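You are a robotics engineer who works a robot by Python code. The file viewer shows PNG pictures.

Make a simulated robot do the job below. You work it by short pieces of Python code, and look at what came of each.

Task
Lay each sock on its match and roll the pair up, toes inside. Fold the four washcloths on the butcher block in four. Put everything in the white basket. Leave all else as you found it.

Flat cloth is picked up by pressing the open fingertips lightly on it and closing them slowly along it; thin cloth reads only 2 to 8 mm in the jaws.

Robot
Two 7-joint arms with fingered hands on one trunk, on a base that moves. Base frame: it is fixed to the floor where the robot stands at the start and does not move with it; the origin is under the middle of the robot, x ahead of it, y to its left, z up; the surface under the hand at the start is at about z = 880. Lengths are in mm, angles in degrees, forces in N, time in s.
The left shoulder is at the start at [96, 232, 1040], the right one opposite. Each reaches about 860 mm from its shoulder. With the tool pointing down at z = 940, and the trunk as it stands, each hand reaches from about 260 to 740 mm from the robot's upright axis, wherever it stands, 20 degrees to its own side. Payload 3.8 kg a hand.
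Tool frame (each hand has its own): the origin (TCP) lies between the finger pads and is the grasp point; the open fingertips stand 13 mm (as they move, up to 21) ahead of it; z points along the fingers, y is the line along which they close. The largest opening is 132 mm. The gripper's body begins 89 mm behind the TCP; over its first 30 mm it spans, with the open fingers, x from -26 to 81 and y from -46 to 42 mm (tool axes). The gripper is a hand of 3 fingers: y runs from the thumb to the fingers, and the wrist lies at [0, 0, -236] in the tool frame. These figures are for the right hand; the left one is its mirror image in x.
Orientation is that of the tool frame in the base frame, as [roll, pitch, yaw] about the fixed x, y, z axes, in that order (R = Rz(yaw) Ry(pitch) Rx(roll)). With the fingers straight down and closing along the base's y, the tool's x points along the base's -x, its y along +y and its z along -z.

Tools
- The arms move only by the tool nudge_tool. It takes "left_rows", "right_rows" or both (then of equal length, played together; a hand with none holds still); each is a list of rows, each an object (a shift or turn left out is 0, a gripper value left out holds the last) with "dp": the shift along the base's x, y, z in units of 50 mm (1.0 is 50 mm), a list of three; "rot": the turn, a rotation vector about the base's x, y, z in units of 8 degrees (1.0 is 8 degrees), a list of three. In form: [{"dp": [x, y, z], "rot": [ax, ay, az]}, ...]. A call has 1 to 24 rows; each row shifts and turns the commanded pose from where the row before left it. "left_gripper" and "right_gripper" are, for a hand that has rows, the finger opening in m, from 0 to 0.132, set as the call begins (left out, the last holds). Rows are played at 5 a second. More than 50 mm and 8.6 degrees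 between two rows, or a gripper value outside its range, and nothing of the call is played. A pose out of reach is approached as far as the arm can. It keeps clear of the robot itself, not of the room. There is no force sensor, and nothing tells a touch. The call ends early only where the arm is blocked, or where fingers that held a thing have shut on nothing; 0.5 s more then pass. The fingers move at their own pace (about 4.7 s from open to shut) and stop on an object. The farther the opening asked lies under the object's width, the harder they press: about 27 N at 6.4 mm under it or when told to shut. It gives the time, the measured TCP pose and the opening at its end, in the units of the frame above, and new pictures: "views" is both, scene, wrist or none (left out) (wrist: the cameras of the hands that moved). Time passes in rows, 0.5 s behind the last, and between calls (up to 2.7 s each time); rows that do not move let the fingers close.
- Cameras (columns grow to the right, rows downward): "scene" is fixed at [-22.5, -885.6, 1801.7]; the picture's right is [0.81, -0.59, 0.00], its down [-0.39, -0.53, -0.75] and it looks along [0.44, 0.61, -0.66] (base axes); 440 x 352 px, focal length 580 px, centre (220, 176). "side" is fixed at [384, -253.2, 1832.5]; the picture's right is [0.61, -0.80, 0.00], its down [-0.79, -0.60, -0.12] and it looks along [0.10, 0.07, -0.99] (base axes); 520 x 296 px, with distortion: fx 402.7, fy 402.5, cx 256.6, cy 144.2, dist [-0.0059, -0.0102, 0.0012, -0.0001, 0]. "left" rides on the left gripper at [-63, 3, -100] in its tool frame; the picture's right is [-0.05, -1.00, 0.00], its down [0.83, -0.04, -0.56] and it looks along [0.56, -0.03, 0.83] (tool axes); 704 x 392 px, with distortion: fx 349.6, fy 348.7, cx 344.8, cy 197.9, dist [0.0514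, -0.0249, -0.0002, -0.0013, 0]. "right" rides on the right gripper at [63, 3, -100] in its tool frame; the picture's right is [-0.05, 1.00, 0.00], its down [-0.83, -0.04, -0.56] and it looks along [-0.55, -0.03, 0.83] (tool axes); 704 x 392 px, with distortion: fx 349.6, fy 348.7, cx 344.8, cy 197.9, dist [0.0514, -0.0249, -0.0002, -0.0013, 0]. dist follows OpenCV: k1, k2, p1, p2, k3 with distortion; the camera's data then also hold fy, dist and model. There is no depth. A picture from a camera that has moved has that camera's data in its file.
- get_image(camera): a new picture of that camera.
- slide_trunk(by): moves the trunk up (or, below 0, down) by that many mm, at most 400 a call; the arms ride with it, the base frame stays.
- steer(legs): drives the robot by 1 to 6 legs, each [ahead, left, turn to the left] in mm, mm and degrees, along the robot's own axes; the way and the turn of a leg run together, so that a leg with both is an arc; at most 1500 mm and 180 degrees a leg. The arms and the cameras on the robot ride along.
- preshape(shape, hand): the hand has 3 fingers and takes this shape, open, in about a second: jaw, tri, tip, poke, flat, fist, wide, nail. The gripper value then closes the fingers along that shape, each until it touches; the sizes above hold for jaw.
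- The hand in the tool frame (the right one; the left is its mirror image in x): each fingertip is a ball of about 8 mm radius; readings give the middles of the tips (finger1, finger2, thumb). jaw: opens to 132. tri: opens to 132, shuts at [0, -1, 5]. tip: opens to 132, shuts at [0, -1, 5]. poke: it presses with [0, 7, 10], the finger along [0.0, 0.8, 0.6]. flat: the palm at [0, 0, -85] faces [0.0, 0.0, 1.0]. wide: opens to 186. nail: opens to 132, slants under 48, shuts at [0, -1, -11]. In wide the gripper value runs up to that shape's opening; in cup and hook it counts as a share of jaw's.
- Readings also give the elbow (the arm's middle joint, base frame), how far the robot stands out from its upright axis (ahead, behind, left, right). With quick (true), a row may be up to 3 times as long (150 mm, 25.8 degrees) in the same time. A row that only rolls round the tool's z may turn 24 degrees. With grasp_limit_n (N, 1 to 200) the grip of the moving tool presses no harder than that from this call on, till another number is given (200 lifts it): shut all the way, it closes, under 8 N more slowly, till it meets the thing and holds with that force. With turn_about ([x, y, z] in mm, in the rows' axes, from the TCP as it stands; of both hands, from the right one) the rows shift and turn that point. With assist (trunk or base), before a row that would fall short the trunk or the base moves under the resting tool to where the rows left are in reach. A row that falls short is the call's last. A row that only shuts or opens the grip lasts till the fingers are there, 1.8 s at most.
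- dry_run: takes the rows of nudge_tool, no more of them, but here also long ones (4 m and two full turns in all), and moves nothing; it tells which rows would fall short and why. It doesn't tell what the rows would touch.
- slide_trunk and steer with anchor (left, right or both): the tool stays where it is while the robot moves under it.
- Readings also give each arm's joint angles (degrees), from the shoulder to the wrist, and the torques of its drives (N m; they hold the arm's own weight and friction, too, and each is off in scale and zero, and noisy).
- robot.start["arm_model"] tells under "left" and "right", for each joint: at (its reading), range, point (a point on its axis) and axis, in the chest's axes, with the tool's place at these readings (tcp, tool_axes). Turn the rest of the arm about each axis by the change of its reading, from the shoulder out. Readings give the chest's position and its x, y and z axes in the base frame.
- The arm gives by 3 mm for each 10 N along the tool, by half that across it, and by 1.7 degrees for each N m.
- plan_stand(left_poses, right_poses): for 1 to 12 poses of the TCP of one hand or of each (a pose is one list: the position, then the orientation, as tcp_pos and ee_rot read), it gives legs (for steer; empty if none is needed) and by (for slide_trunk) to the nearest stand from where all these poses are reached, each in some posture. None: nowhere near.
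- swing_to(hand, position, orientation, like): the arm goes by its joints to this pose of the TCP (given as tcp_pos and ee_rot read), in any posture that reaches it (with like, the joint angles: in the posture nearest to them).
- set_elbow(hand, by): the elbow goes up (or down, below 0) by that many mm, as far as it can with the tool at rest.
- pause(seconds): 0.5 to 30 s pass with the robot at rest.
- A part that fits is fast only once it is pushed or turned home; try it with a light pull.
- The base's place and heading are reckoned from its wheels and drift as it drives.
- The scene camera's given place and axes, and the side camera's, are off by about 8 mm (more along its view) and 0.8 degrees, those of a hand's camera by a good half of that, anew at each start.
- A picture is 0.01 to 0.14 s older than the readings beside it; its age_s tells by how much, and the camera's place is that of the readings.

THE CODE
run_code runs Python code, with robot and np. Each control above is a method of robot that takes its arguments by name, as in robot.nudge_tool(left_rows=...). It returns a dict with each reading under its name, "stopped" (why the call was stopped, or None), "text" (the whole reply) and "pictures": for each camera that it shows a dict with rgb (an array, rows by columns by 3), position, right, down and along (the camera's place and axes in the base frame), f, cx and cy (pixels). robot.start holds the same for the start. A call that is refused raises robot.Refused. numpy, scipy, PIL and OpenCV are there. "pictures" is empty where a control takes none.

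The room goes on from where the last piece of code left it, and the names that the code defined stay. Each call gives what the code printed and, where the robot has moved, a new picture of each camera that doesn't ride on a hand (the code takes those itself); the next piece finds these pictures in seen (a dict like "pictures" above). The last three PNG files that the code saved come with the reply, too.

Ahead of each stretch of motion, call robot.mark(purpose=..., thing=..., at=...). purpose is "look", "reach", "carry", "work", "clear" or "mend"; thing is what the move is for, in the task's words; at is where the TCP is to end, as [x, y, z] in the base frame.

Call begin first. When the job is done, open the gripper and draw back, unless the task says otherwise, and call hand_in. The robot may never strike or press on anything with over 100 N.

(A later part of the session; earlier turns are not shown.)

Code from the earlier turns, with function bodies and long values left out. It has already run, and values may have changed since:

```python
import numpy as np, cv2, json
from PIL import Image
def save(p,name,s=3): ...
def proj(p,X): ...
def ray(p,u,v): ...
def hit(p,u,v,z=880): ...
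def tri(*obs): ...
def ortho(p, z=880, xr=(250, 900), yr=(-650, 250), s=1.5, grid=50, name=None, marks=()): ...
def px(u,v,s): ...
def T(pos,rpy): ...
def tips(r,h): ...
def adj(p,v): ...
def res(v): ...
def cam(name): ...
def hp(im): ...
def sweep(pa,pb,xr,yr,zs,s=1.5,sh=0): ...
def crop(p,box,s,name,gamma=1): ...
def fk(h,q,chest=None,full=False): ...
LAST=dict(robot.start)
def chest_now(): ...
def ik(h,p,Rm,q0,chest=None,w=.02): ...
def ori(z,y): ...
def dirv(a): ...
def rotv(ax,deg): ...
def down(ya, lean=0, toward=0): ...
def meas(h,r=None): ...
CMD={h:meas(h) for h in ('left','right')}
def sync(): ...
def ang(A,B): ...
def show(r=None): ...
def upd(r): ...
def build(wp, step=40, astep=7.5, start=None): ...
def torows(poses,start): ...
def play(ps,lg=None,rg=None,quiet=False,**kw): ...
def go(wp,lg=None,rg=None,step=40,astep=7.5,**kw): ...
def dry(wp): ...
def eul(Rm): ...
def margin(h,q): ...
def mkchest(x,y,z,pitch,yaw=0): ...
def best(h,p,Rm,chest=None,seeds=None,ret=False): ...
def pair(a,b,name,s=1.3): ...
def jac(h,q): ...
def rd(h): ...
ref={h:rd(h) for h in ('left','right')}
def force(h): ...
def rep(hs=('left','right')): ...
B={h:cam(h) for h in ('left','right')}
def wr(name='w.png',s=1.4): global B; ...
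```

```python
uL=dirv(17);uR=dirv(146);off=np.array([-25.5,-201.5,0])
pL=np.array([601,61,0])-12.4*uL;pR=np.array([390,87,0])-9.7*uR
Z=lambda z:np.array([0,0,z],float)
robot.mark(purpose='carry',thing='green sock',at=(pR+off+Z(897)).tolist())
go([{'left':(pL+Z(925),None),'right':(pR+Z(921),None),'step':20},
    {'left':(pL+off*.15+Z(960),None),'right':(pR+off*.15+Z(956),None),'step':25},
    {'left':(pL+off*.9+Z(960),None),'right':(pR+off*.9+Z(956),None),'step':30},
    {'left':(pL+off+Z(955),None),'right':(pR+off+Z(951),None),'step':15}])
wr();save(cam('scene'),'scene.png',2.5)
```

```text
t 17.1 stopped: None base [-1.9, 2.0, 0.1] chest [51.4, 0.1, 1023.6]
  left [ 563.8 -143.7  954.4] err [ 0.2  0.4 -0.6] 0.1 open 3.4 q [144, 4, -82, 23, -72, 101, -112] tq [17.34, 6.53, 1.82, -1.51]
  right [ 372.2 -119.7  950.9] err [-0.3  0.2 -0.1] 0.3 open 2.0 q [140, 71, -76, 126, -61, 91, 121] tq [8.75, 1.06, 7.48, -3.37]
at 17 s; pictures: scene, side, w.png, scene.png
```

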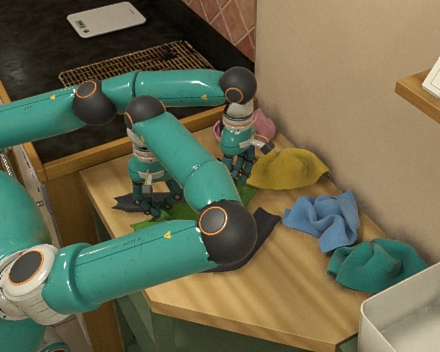

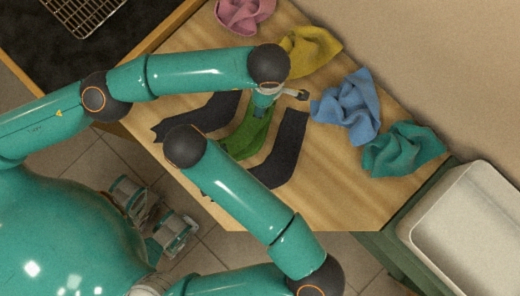

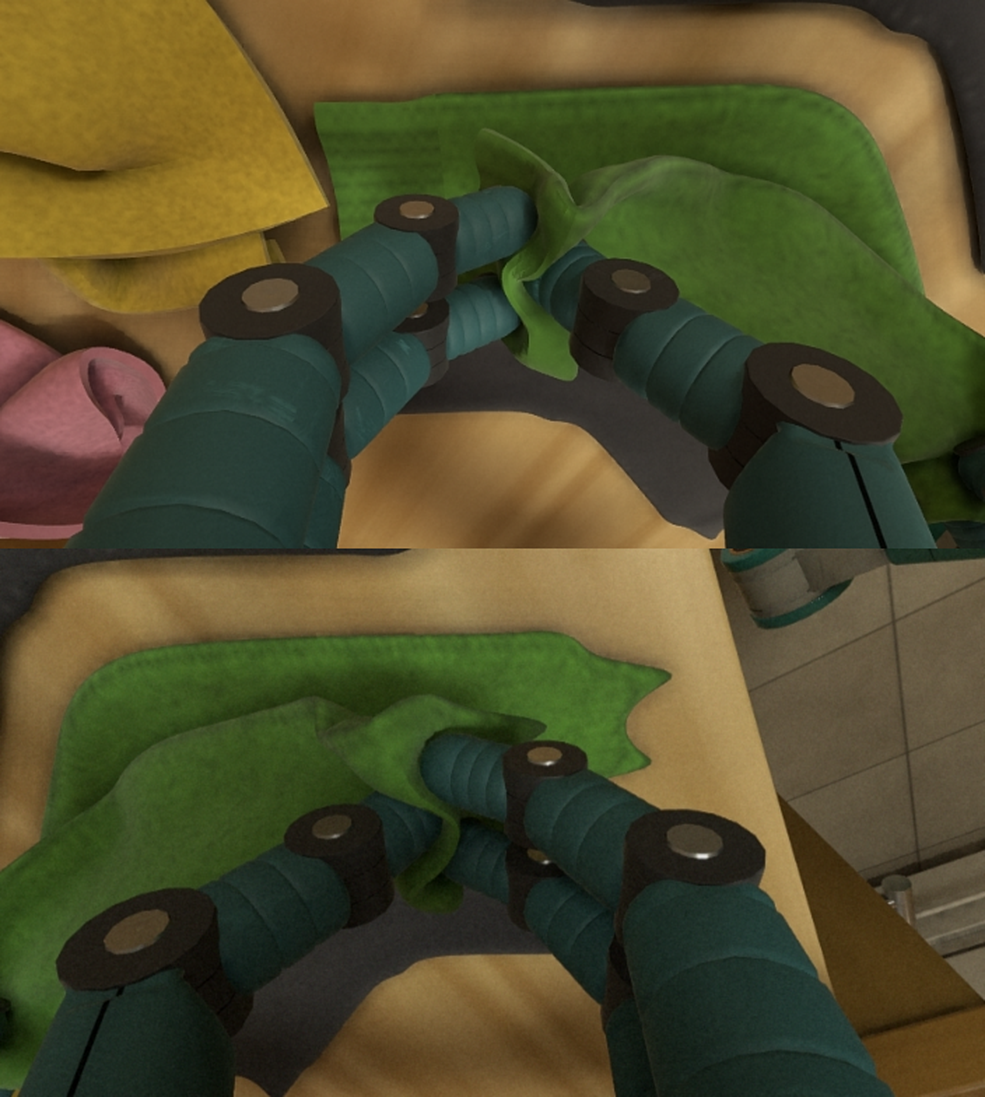

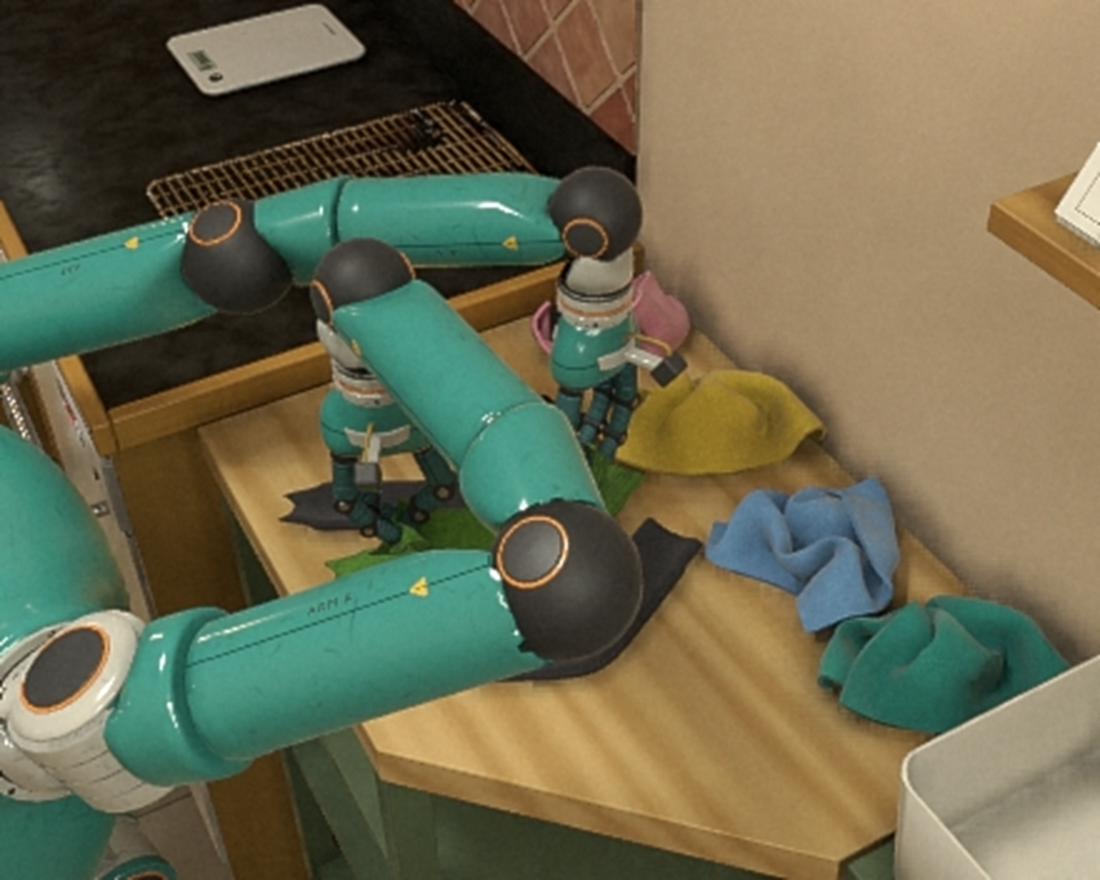

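```python
def curve_tri(pa,ca,pb,cb):
    cb=np.array(cb,float);t=np.linspace(0,len(cb)-1,200);cbi=np.stack([np.interp(t,range(len(cb)),cb[:,i]) for i in (0,1)],1)
    for u,v in ca:
        rs=[tri((pa,u,v),(pb,*c)) for c in cbi];e=np.array([r[1][0] for r in rs])
        idx=[i for i in range(1,199) if e[i]<=e[i-1] and e[i]<e[i+1] and e[i]<4]
        print((round(u),round(v)),[(rs[i][0].round().tolist(),round(e[i],1)) for i in idx])
ca=[px(u,v,1.4) for u,v in [(610,172),(665,156),(730,173),(800,193),(860,232),(920,292),(980,335)]]
cb=[px(u,v-549,1.4) for u,v in [(310,697),(240,716),(160,742),(120,772),(112,793),(50,837),(0,870)]]
curve_tri(B['left'],ca,B['right'],cb)
ortho(cam('side'),881,(280,700),(-330,80),2.5,name='o.png',marks=[meas('left')[0],meas('right')[0]])
```

```text
(436, 123) []
(475, 111) []
(521, 123) [([445.0, -160.0, 832.0], np.float64(0.1))]
(571, 138) [([444.0, -171.0, 878.0], np.float64(0.0)), ([480.0, -179.0, 923.0], np.float64(0.0))]
(614, 166) [([428.0, -169.0, 896.0], np.float64(0.0))]
(657, 208) []
(700, 239) []
at 17 s; pictures: o.png
```

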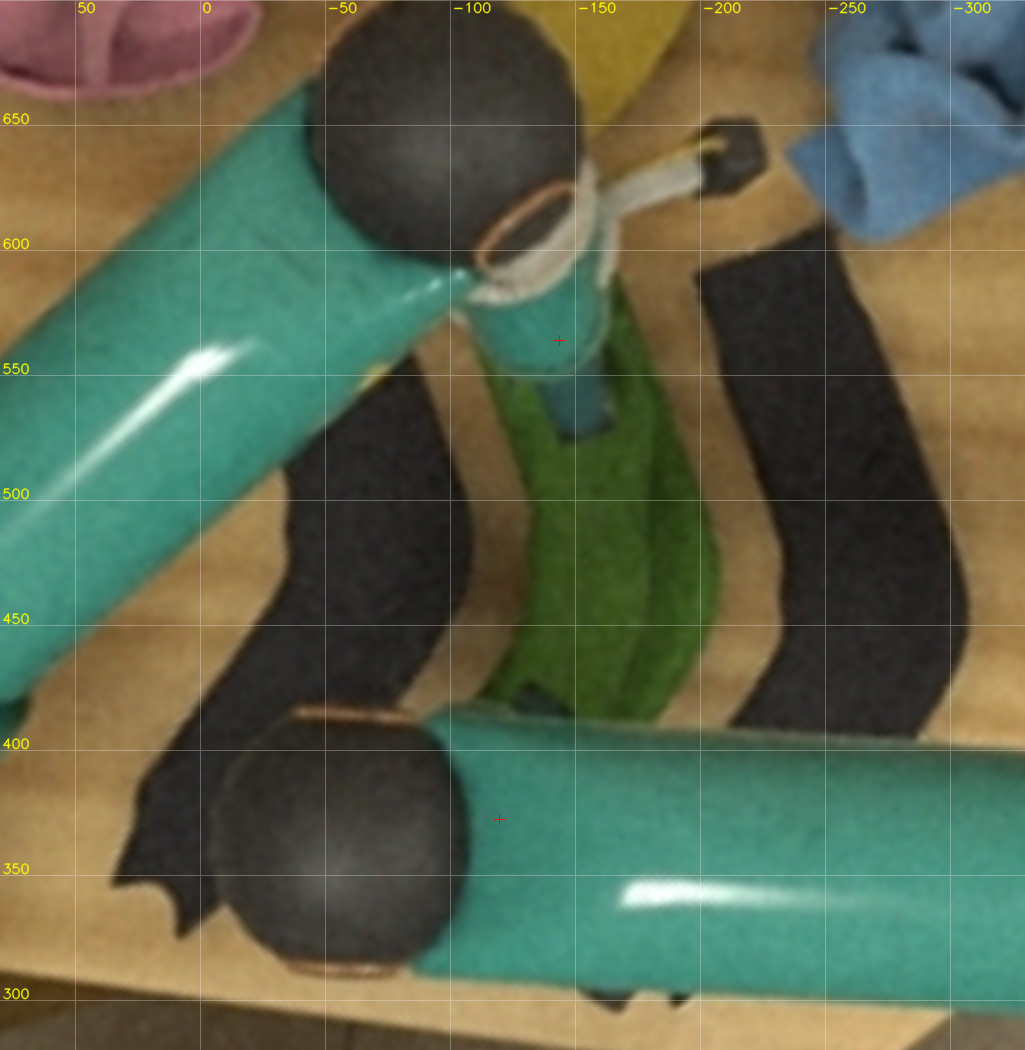

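```python
Y=lambda y:np.array([0,y,0],float)
go([{'left':(pL+off+Y(-26)+Z(942),None),'right':(pR+off+Y(-26)+Z(938),None),'step':14},
    {'left':(pL+off+Y(-24)+Z(930),None),'right':(pR+off+Y(-24)+Z(926),None),'step':12},
    {'left':(pL+off+Y(-12)+Z(915),None),'right':(pR+off+Y(-12)+Z(911),None),'step':12},
    {'left':(pL+off+Z(903),None),'right':(pR+off+Z(899),None),'step':10}])
wr();ortho(cam('side'),881,(280,700),(-330,80),2,name='o.png',marks=[meas('left')[0],meas('right')[0]])
```

```text
t 18.3 stopped: None base [-1.9, 2.0, 0.1] chest [51.3, -0.0, 1023.6]
  left [ 562.4 -153.3  950.2] err [-1.2 -9.2 47.2] 0.2 open 3.4 q [144, -2, -83, 12, -72, 102, -117] tq [16.79, 6.94, 0.85, -1.2]
  right [ 372.1 -137.5  942.1] err [ -0.4 -17.6  43.1] 0.3 open 2.0 q [138, 74, -76, 128, -62, 91, 119] tq [9.05, 0.43, 7.18, -4.07]
time_s: 18.3
left_tcp_pos: [562.4, -153.3, 950.2]
left_ee_rot: [-179.9, -0.1, 106.9]
left_opening: 3.4
left_shape: jaw
left_fingertips: [[-11.2, -1.4, 4.0], [12.7, -0.5, 2.6], [0.4, -15.4, 3.0]]
left_joint angles: [144.5, -1.6, -82.9, 12.2, -72.4, 102.1, -117.2]
left_joint torques: [16.79, 6.94, 0.85, -1.2, -0.25, -0.14, 0.04]
left_elbow: [341.1, 34.0, 1116.0]
left hand out of reach, approached as far as the arm can: row 2 (row 2: the arm is stretched; short by 9.0 mm and 0.0 degrees)
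right_tcp_pos: [372.1, -137.5, 942.1]
right_ee_rot: [179.9, -0.2, -124.2]
right_opening: 2.0
right_shape: jaw

Traceback (most recent call last):
  File "code17", line 3, in <module>
    go([{'left':(pL+off+Y(-26)+Z(942),None),'right':(pR+off+Y(-26)+Z(938),None),'step':14},
    ~~^^^^^^^^^^^^^^^^^^^^^^^^^^^^^^^^^^^^^^^^^^^^^^^^^^^^^^^^^^^^^^^^^^^^^^^^^^^^^^^^^^^^^
  File "code6", line 86, in go
    return play(build(wp,step,astep),lg,rg,**kw)
  File "code6", line 79, in play
    show();print(r['text'][:600]);sync();raise RuntimeError('stopped')
                                         ^^^^^^^^^^^^^^^^^^^^^^^^^^^^^
RuntimeError: stopped
at 18 s; pictures: scene, side
```

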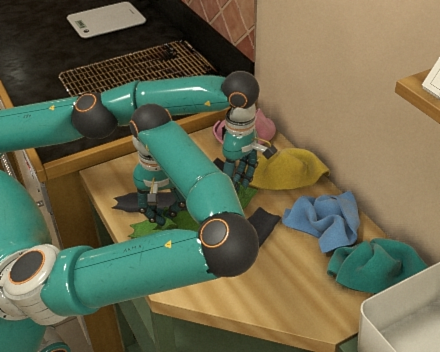

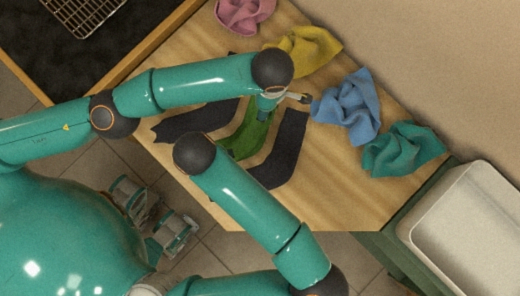

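```python
def check(ps):
    n=len(next(iter(ps.values())))
    idx=list(range(n)) if n<=24 else sorted(set(np.linspace(0,n-1,24).round().astype(int)))
    r=robot.dry_run(**{h+'_rows':torows([ps[h][i] for i in idx],CMD[h]) for h in ps})
    ok='every row is in reach' in r['text']
    if not ok: print('DRY',n,'rows:',r['text'].split('\n')[0][:400],'|',r['text'].split('\n')[1][:300])
    return ok
def go(wp,lg=None,rg=None,step=40,astep=7.5,force_=False,**kw):
    wp=list(wp)
    if lg is not None and not any('left' in w for w in wp): wp[0]=dict(wp[0],left=(None,None))
    if rg is not None and not any('right' in w for w in wp): wp[0]=dict(wp[0],right=(None,None))
    ps=build(wp,step,astep)
    if not force_ and not check(ps): raise RuntimeError('not reachable, nothing moved')
    return play(ps,lg,rg,**kw)
go([{'left':(pL+off+Y(-26)+Z(940),down(17,7,-73)),'right':(pR+off+Y(-26)+Z(936),down(146)),'step':14},
    {'left':(pL+off+Y(-24)+Z(930),None),'right':(pR+off+Y(-24)+Z(926),None),'step':12},
    {'left':(pL+off+Y(-12)+Z(915),down(17,3,-73)),'right':(pR+off+Y(-12)+Z(911),None),'step':12},
    {'left':(pL+off+Z(903),down(17)),'right':(pR+off+Z(899),None),'step':10}])
wr();ortho(cam('side'),881,(280,700),(-330,80),2,name='o.png',marks=[meas('left')[0],meas('right')[0]])
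```

```text
t 20.2 stopped: None base [-1.9, 2.0, 0.1] chest [51.3, -0.0, 1023.6]
  left [ 563.9 -144.5  902.7] err [ 0.3 -0.4 -0.3] 0.2 open 3.4 q [139, 9, -84, 36, -73, 95, -106] tq [17.61, 5.44, 2.73, -1.64]
  right [ 372.5 -119.7  899.2] err [-0.   0.2  0.2] 0.4 open 2.0 q [134, 71, -78, 131, -68, 86, 123] tq [9.67, 1.52, 7.72, -2.44]
at 20 s; pictures: scene, side, w.png, o.png
```

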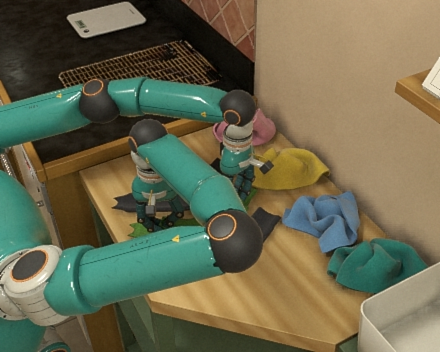

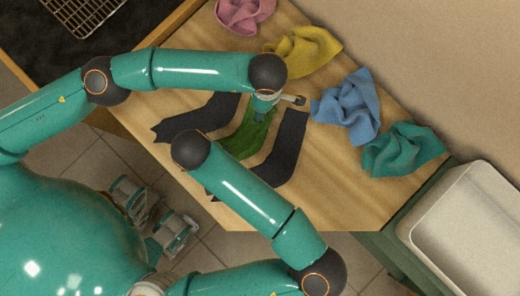

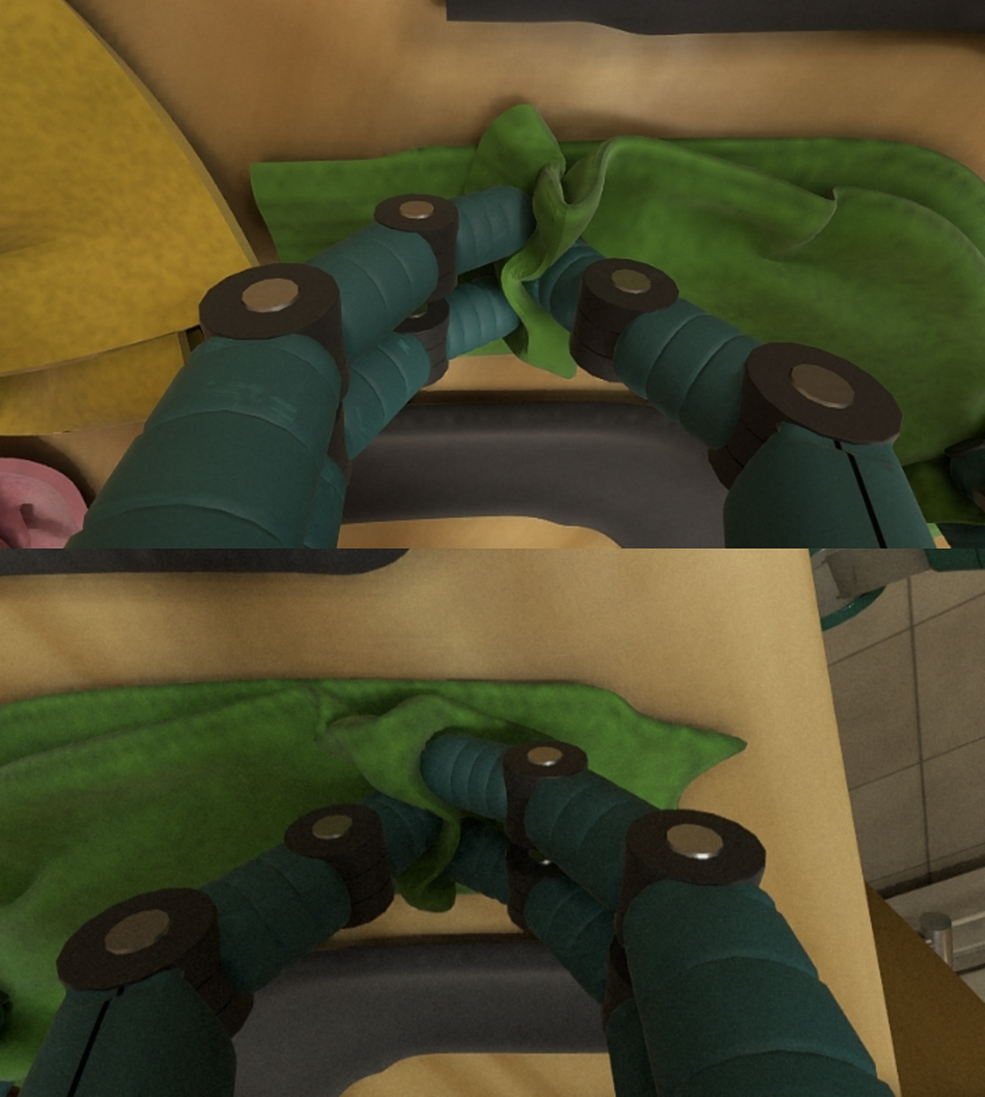

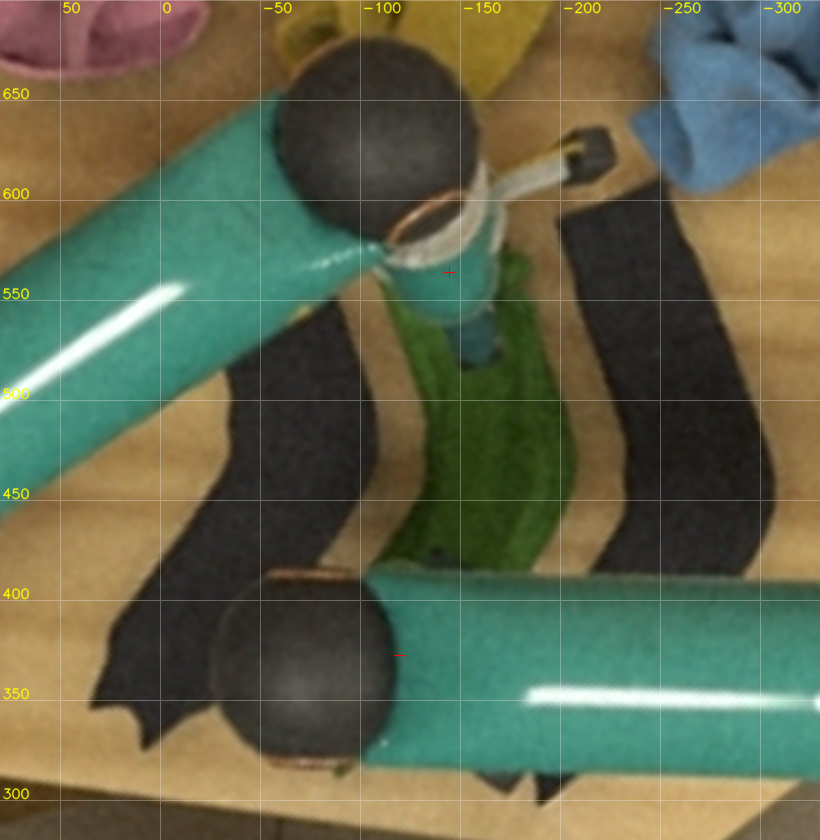

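```python
robot.mark(purpose='clear',thing='green sock',at=(pR+off+9*uR+Z(930)).tolist())
go([{'left':(pL+off+Z(895.5),None),'right':(pR+off+Z(891.5),None)}],quiet=True);rep()
go([{'left':(pL+off+14*uL+Z(895.5),None),'right':(pR+off+12*uR+Z(891.5),None),'n':7}],lg=42,rg=42,quiet=True);rep()
wr('w0.png',1.2)
go([{'left':(pL+off+14*uL+Z(935),None),'right':(pR+off+12*uR+Z(935),None),'step':20}])
wr()
```

```text
left cmd z 895.5 err [-0.1  0.   1.4] F [-1.8 -3.3  2.3] open 3.4 tips [[-11.2, -1.4, 4.0], [12.7, -0.5, 2.6], [0.4, -15.4, 3.0]]
right cmd z 891.5 err [-0.2  0.3  1.6] F [ 0.1 -4.4  9.3] open 2.0 tips [[11.2, -0.9, 2.9], [-11.9, -0.3, 4.3], [0.4, -12.5, 3.3]]
left cmd z 895.5 err [0.7 0.3 0.2] F [-1.2 -3.5 -0.7] open 27.5 tips [[-12.1, 15.9, 2.4], [12.0, 20.2, 3.5], [0.4, -18.3, 1.7]]
right cmd z 891.5 err [-0.2  0.8  0.5] F [-1.5 -3.9  8.8] open 26.9 tips [[11.6, 17.5, 3.5], [-11.9, 18.8, 2.9], [0.1, -16.1, 1.4]]
t 24.0 stopped: None base [-1.9, 2.0, 0.1] chest [51.2, -0.0, 1023.7]
  left [ 576.8 -140.1  935.1] err [-0.2 -0.1  0.1] 0.2 open 39.4 q [142, 1, -83, 16, -73, 100, -117] tq [17.29, 6.34, 1.07, -1.61]
  right [ 362.9 -112.8  935.6] err [0.3 0.4 0.6] 0.4 open 42.2 q [138, 70, -76, 129, -63, 89, 124] tq [9.57, 1.26, 7.63, -3.1]
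at 24 s; pictures: scene, side, w0.png, w.png
```

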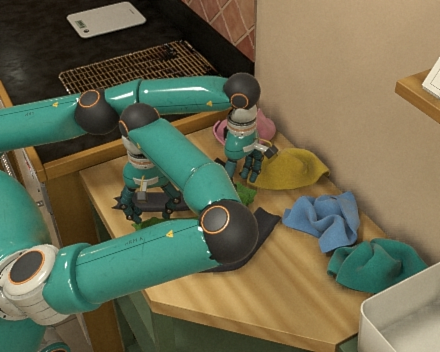

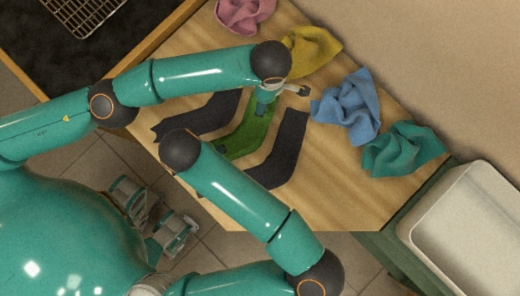

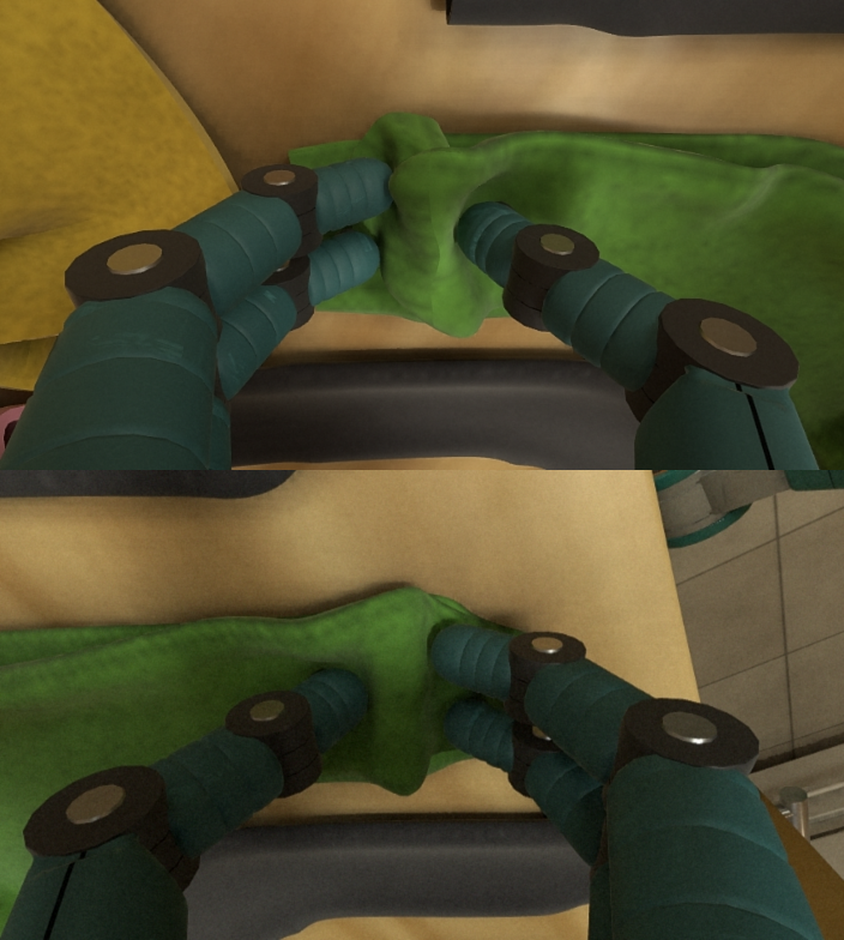

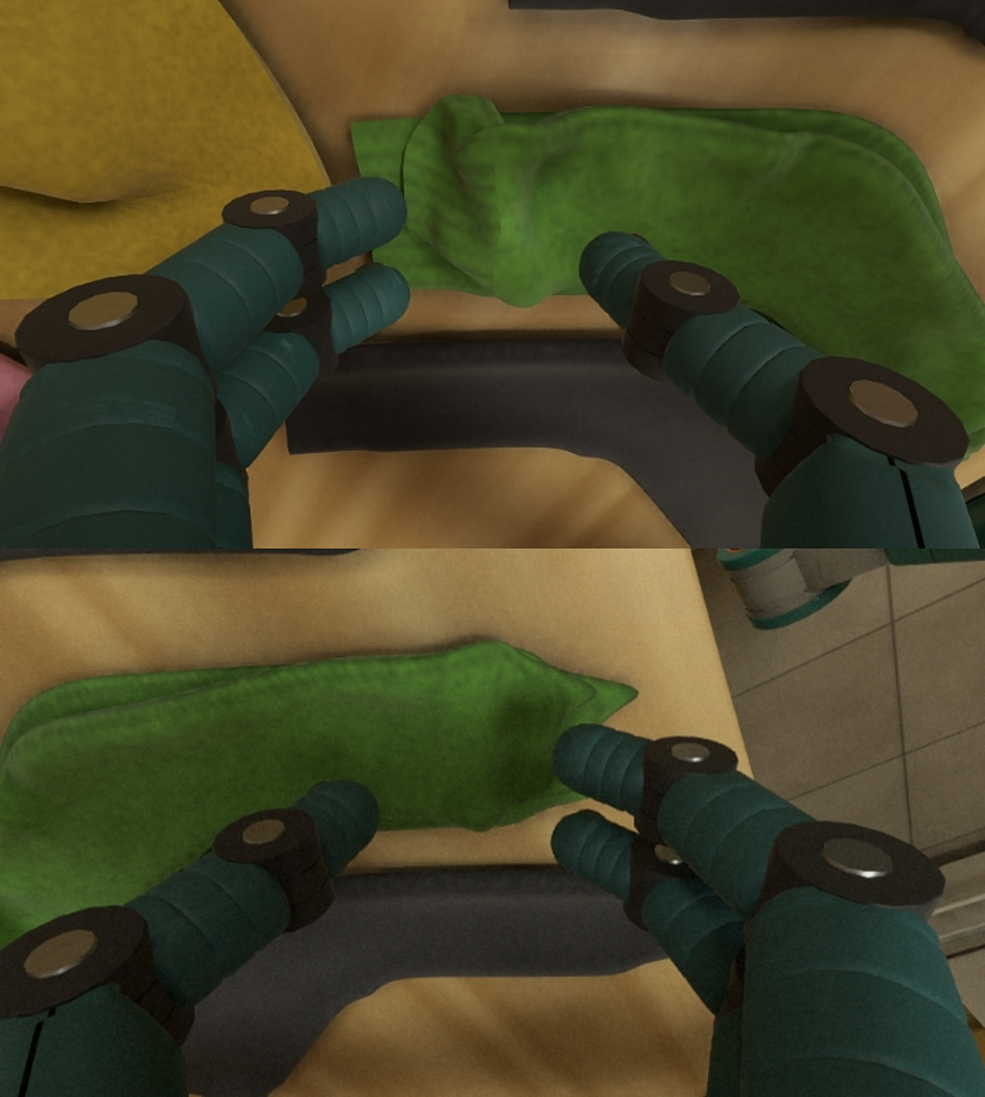

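```python
robot.mark(purpose='reach',thing='grey sock',at=[350,-215,935])
r=upd(robot.steer(legs=[[0,-115,0]]));sync();show()
wr()
mk=[meas('left')[0],meas('right')[0]]
ims=[ortho(p,880,(280,680),(-330,-90),2,marks=mk) for p in (B['left'],B['right'],cam('side'))]
Image.fromarray(np.hstack(ims)).save('o.png')
```

```text
t 26.0 stopped: None base [-2.8, -113.8, 0.1] chest [51.0, -114.3, 1023.8]
  left [ 576.7 -255.3  934.6] err [0. 0. 0.] 0.0 open 39.8 q [142, 1, -83, 16, -73, 100, -117] tq [16.79, 6.73, 1.2, -1.3]
  right [ 362.1 -227.7  935.5] err [0. 0. 0.] 0.0 open 42.5 q [138, 70, -76, 129, -63, 89, 124] tq [9.26, 0.9, 7.23, -3.64]
at 26 s; pictures: scene, side, w.png, o.png
```

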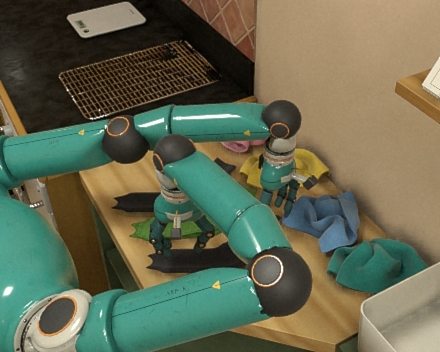

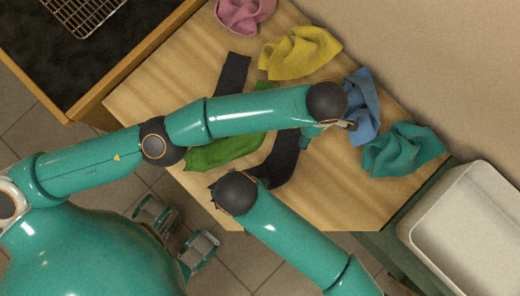

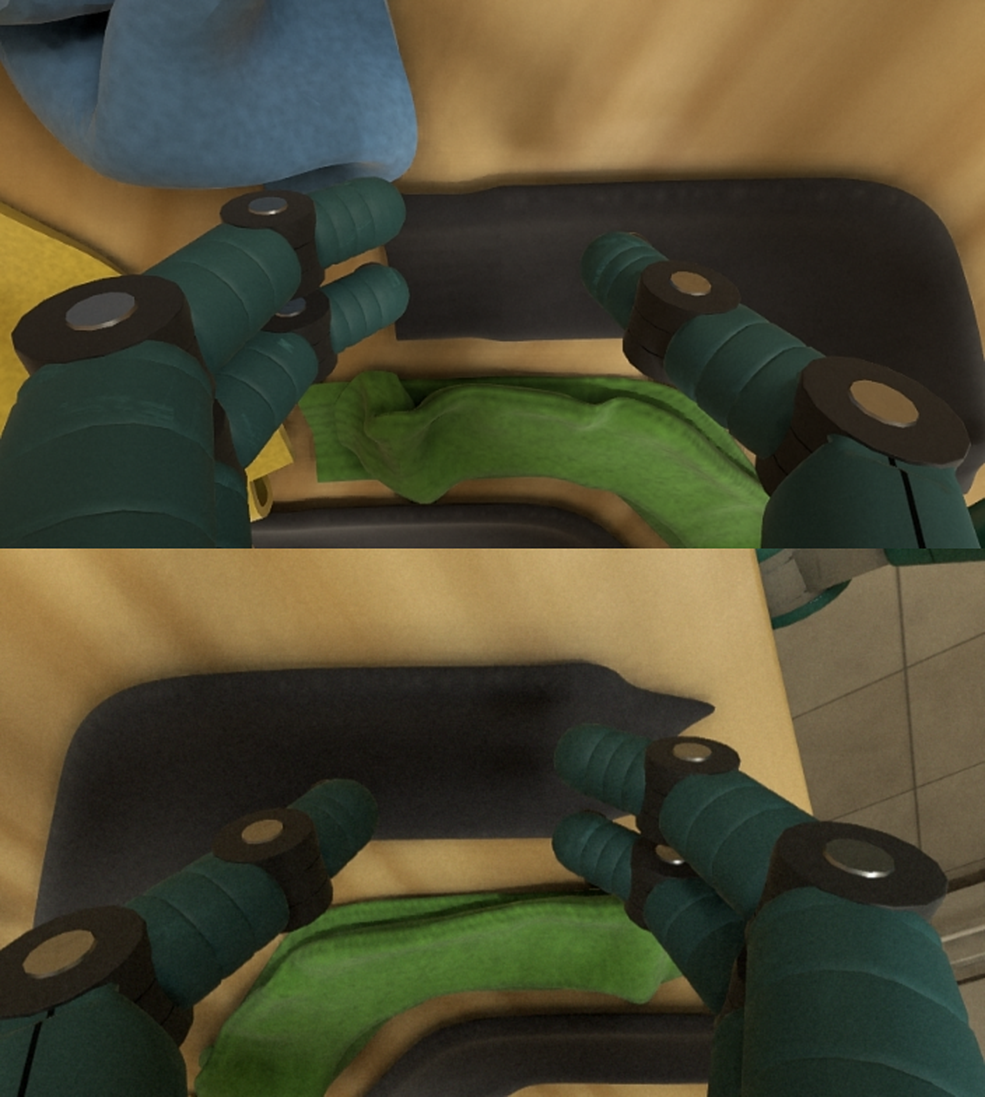

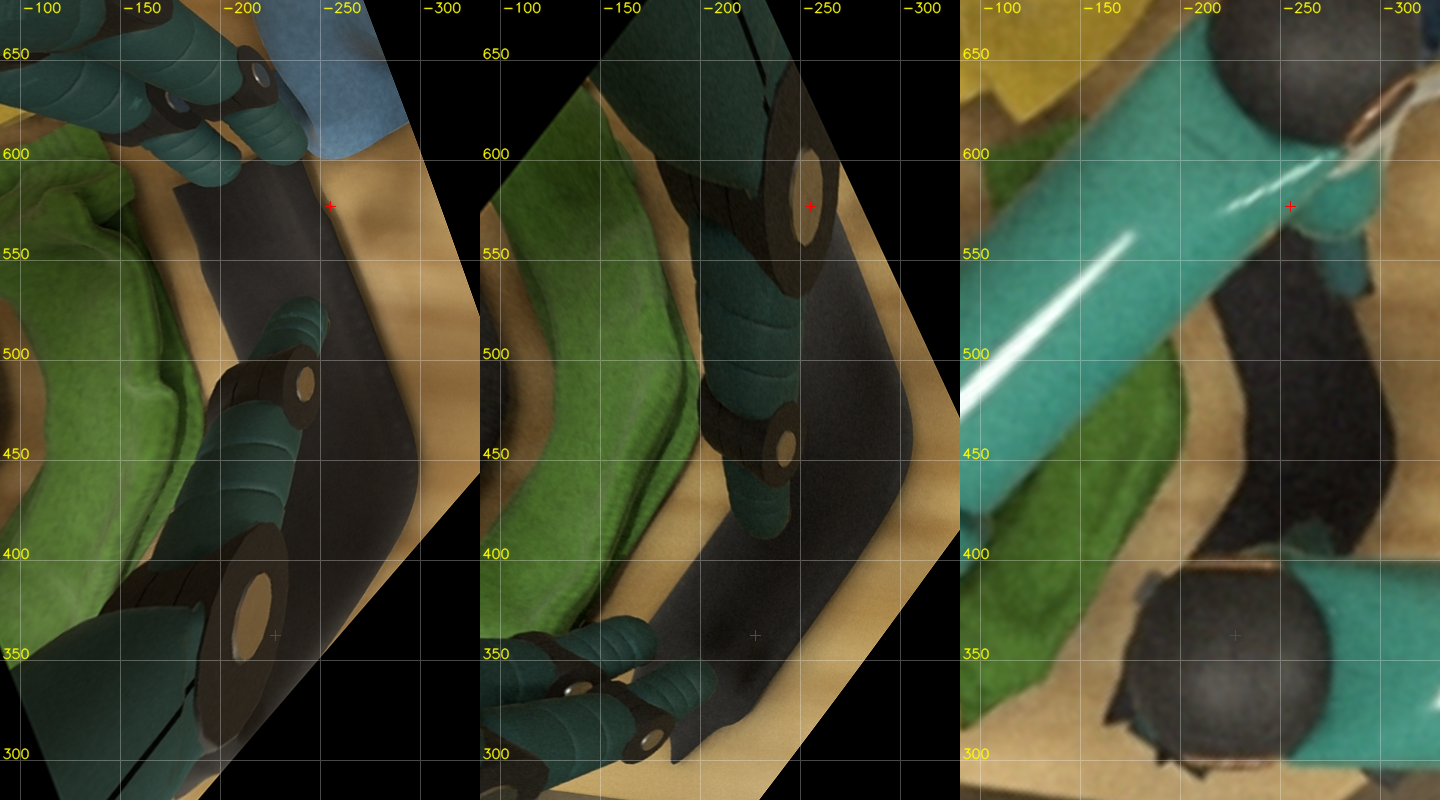

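```python
gL=np.array([565.5,-226.5,0]);gR=np.array([342,-199,0])
go([{'left':(gL+Z(908),down(17)),'right':(gR+Z(905),down(146)),'step':15},
    {'left':(gL+Z(891.5),None),'right':(gR+Z(888),None),'step':7}],lg=32,rg=32)
wr('w0.png',1.2)
ok=all(1<meas(h)[0][2]-CMD[h][0][2]<6 for h in ('left','right'))
if ok:
    go([{'left':(gL-8*uL+Z(891.5),None),'right':(gR-8*uR+Z(888),None),'n':5},{'n':2}],lg=0,rg=0);wr(s=1.2)
```

```text
t 27.9 stopped: None base [-2.8, -114.1, 0.1] chest [50.2, -114.3, 1023.9]
  left [ 565.1 -226.6  895.2] err [-0.4 -0.1  3.7] 0.4 open 31.6 q [137, 18, -84, 50, -74, 92, -102] tq [14.64, 4.69, 2.7, -0.61]
  right [ 342.1 -198.8  891.2] err [0.1 0.2 3.2] 0.2 open 33.0 q [136, 63, -79, 133, -69, 84, 133] tq [7.83, 0.83, 4.64, -1.79]
t 29.8 stopped: None base [-2.8, -114.0, 0.1] chest [50.2, -114.0, 1023.8]
  left [ 558.  -228.6  895.5] err [0.2 0.2 4. ] 0.4 open 0.0 q [137, 18, -83, 52, -74, 92, -100] tq [14.17, 4.11, 2.6, -0.8]
  right [ 347.9 -202.   892.3] err [-0.7  1.5  4.3] 0.2 open 0.0 q [135, 64, -78, 132, -69, 84, 131] tq [6.96, 1.61, 4.0, -1.4]
at 30 s; pictures: scene, side, w0.png, w.png
```

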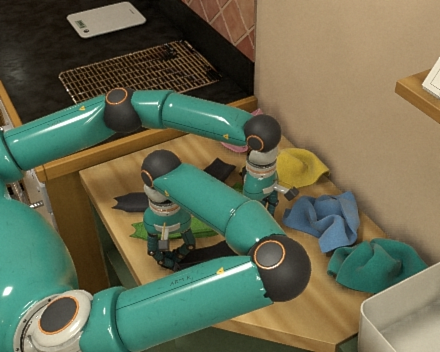

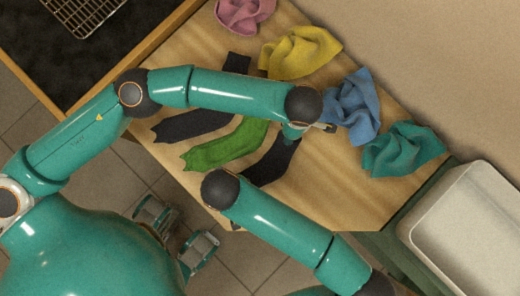

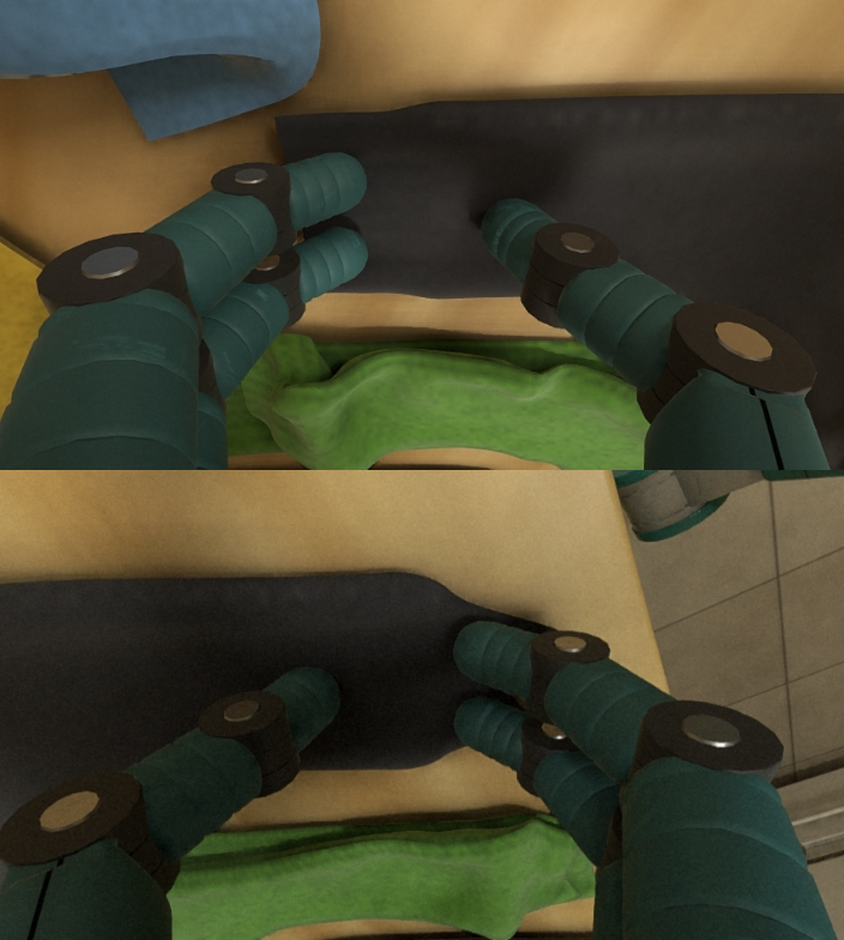

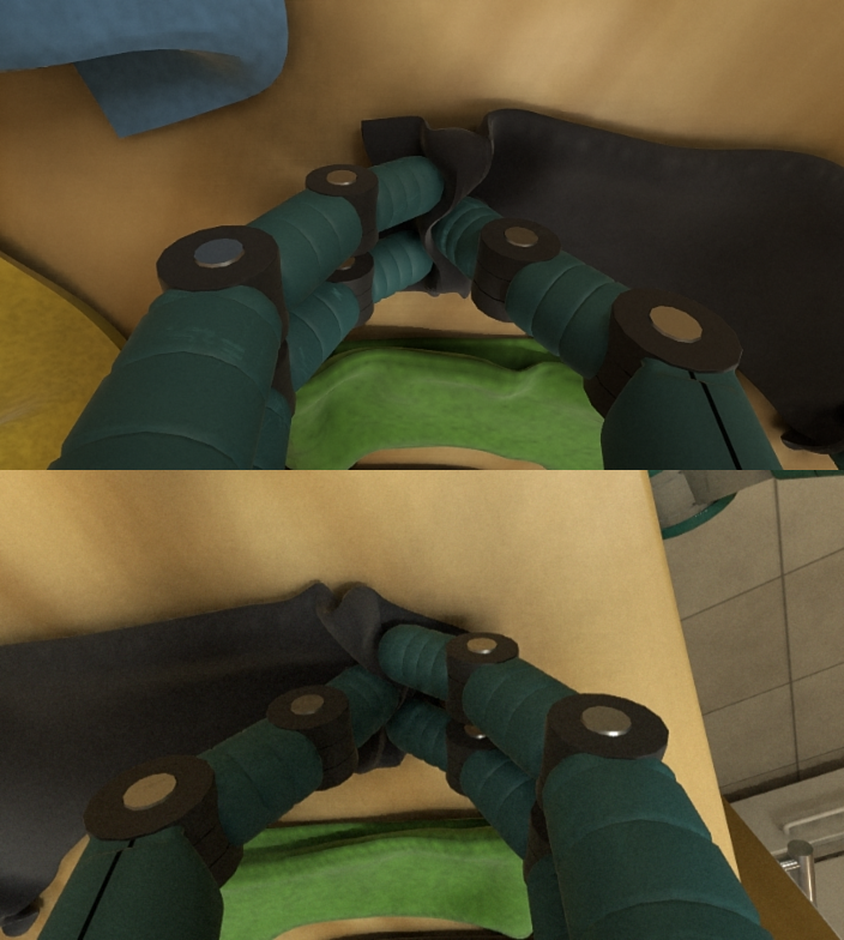

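```python
print(LAST['left_fingertips'],LAST['right_fingertips'])
pL=gL-16*uL;pR=gR-16*uR;off=np.array([26.3,199.3,0])
robot.mark(purpose='carry',thing='grey sock',at=(pR+off+Z(893)).tolist())
go([{'left':(pL+Z(925),None),'right':(pR+Z(921),None),'step':18},
    {'left':(pL+off*.12+Z(968),None),'right':(pR+off*.12+Z(964),None),'step':25},
    {'left':(pL+off*.7+Z(970),None),'right':(pR+off*.7+Z(966),None),'step':30},
    {'left':(pL+off+Y(-38)+Z(952),None),'right':(pR+off+Y(-38)+Z(948),None),'step':15}])
wr(s=1.2)
mk=[pL+off,pR+off]
ims=[ortho(p,z,(280,680),(-160,80),2,marks=mk) for p,z in ((B['left'],886),(B['right'],881),(cam('side'),881))]
Image.fromarray(np.hstack(ims)).save('o.png')
```

```text
[[-11.3, 4.4, 5.5], [11.9, 5.3, 5.6], [-0.3, -10.1, 4.4]] [[12.0, 4.0, 6.5], [-11.7, 2.4, 5.9], [0.7, -10.5, 4.8]]
t 32.9 stopped: None base [-2.8, -114.0, 0.1] chest [50.9, -114.1, 1022.9]
  left [576.  -69.8 952.1] err [-0.5  0.1  0.1] 0.2 open 0.0 q [137, 44, -81, 72, -72, 97, -104] tq [16.71, 3.59, 4.96, -1.56]
  right [381.6 -46.6 948.1] err [0.  0.  0.1] 0.1 open 0.0 q [145, 36, -78, 101, -64, 89, 130] tq [11.04, 3.23, 8.66, -3.14]
at 34 s; pictures: scene, side, w.png, o.png
```

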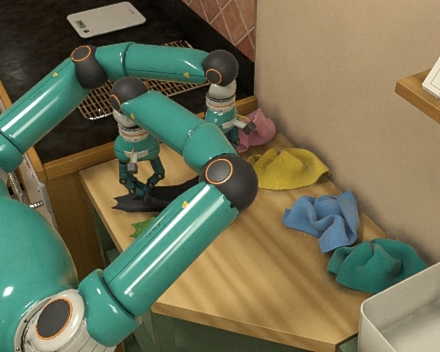

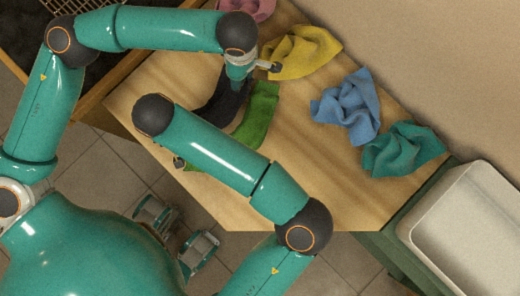

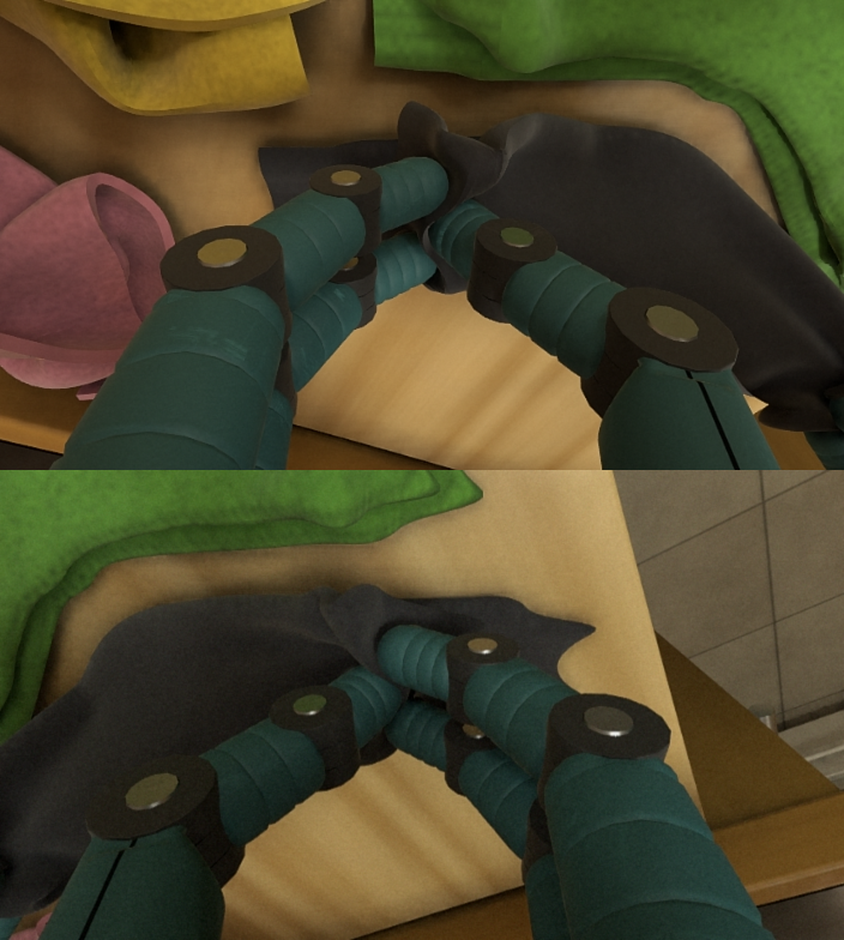

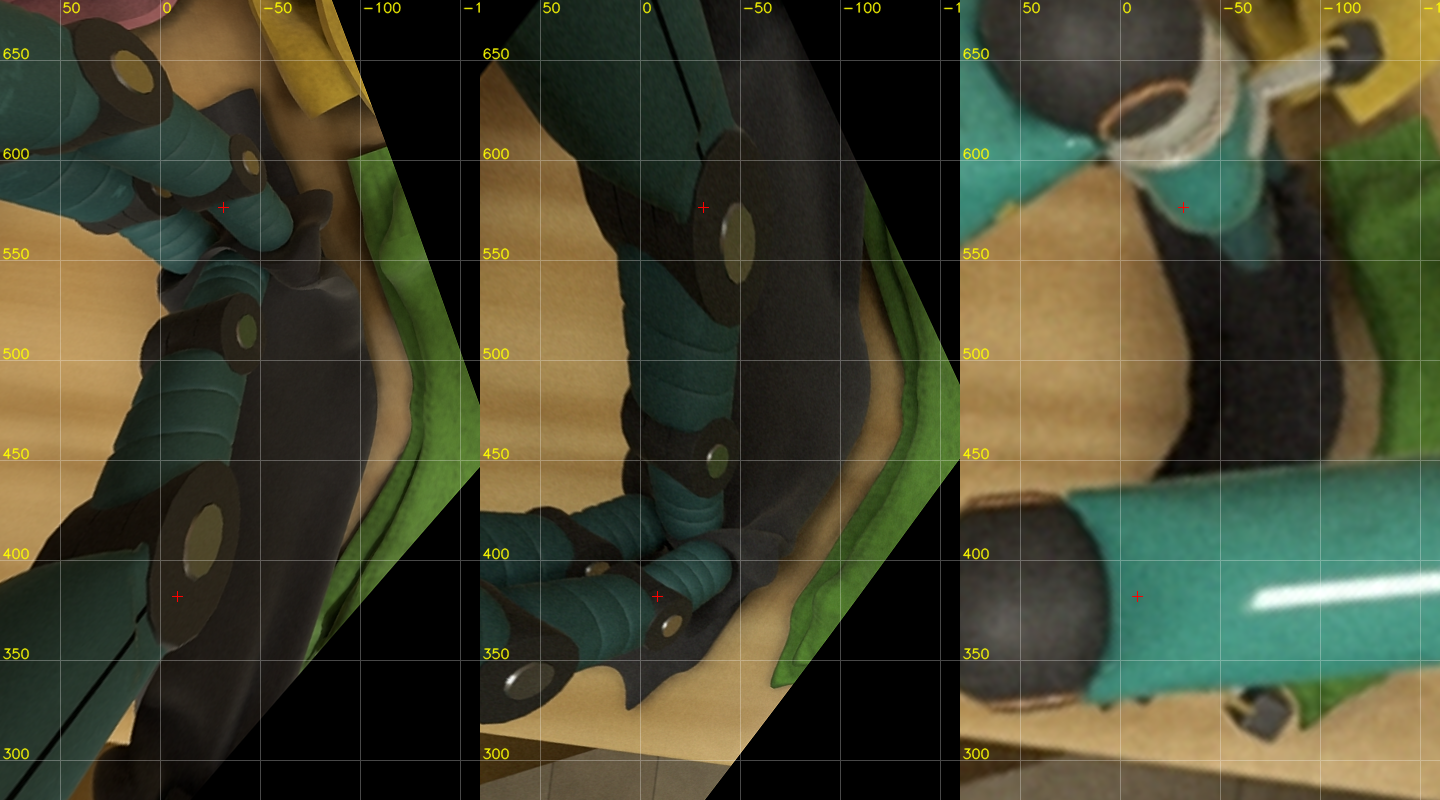

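```python
go([{'left':(pL+off+Y(-38)+Z(934),None),'right':(pR+off+Y(-38)+Z(930),None),'step':12},
    {'left':(pL+off+Y(-22)+Z(915),None),'right':(pR+off+Y(-22)+Z(911),None),'step':12},
    {'left':(pL+off+Y(-3)+Z(903),None),'right':(pR+off+Y(-3)+Z(899),None),'step':10},
    {'left':(pL+off+Y(-1)+Z(896),None),'right':(pR+off+Y(-1)+Z(892),None),'step':7}])
robot.mark(purpose='clear',thing='grey sock',at=(gR+off+Z(950)).tolist())
go([{'left':(None,None),'right':(None,None),'n':2},{'left':(gL+off+3*uL+Z(895.5),None),'right':(gR+off+3*uR+Z(891.5),None),'n':7},{'n':1}],lg=40,rg=40)
go([{'left':(gL+off+3*uL+Z(950),None),'right':(gR+off+3*uR+Z(950),None),'step':25}])
wr()
```

```text
t 36.3 stopped: None base [-2.8, -114.1, 0.1] chest [50.7, -114.4, 1023.0]
  left [576.1 -33.4 897.6] err [-0.4 -0.5  1.6] 0.2 open 0.0 q [131, 50, -82, 81, -75, 92, -104] tq [14.59, 3.18, 4.49, -1.28]
  right [381.2  -9.4 893. ] err [-0.4  0.2  1. ] 0.2 open 0.0 q [141, 29, -82, 98, -70, 84, 132] tq [11.64, 3.07, 8.05, -2.72]
t 39.4 stopped: None base [-2.8, -114.1, 0.1] chest [50.7, -114.4, 1023.0]
  left [594.2 -27.2 896.2] err [-0.5 -0.9  0.7] 0.1 open 22.1 q [130, 49, -82, 76, -76, 93, -108] tq [15.45, 3.44, 4.56, -1.55]
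  right [365.5   1.7 892.2] err [-0.3 -0.3  0.7] 0.3 open 23.5 q [142, 27, -82, 99, -70, 83, 135] tq [11.16, 2.7, 8.27, -1.96]
t 40.4 stopped: None base [-2.8, -114.1, 0.1] chest [50.7, -114.3, 1023.0]
  left [594.  -27.  950.9] err [-0.7 -0.7  0.9] 0.2 open 40.5 q [135, 48, -80, 71, -74, 98, -110] tq [16.57, 2.99, 4.8, -1.44]
  right [365.7   2.1 950.4] err [-0.1  0.1  0.4] 0.2 open 40.1 q [147, 28, -79, 94, -64, 88, 132] tq [11.3, 3.54, 8.33, -3.66]
at 40 s; pictures: scene, side, w.png
```

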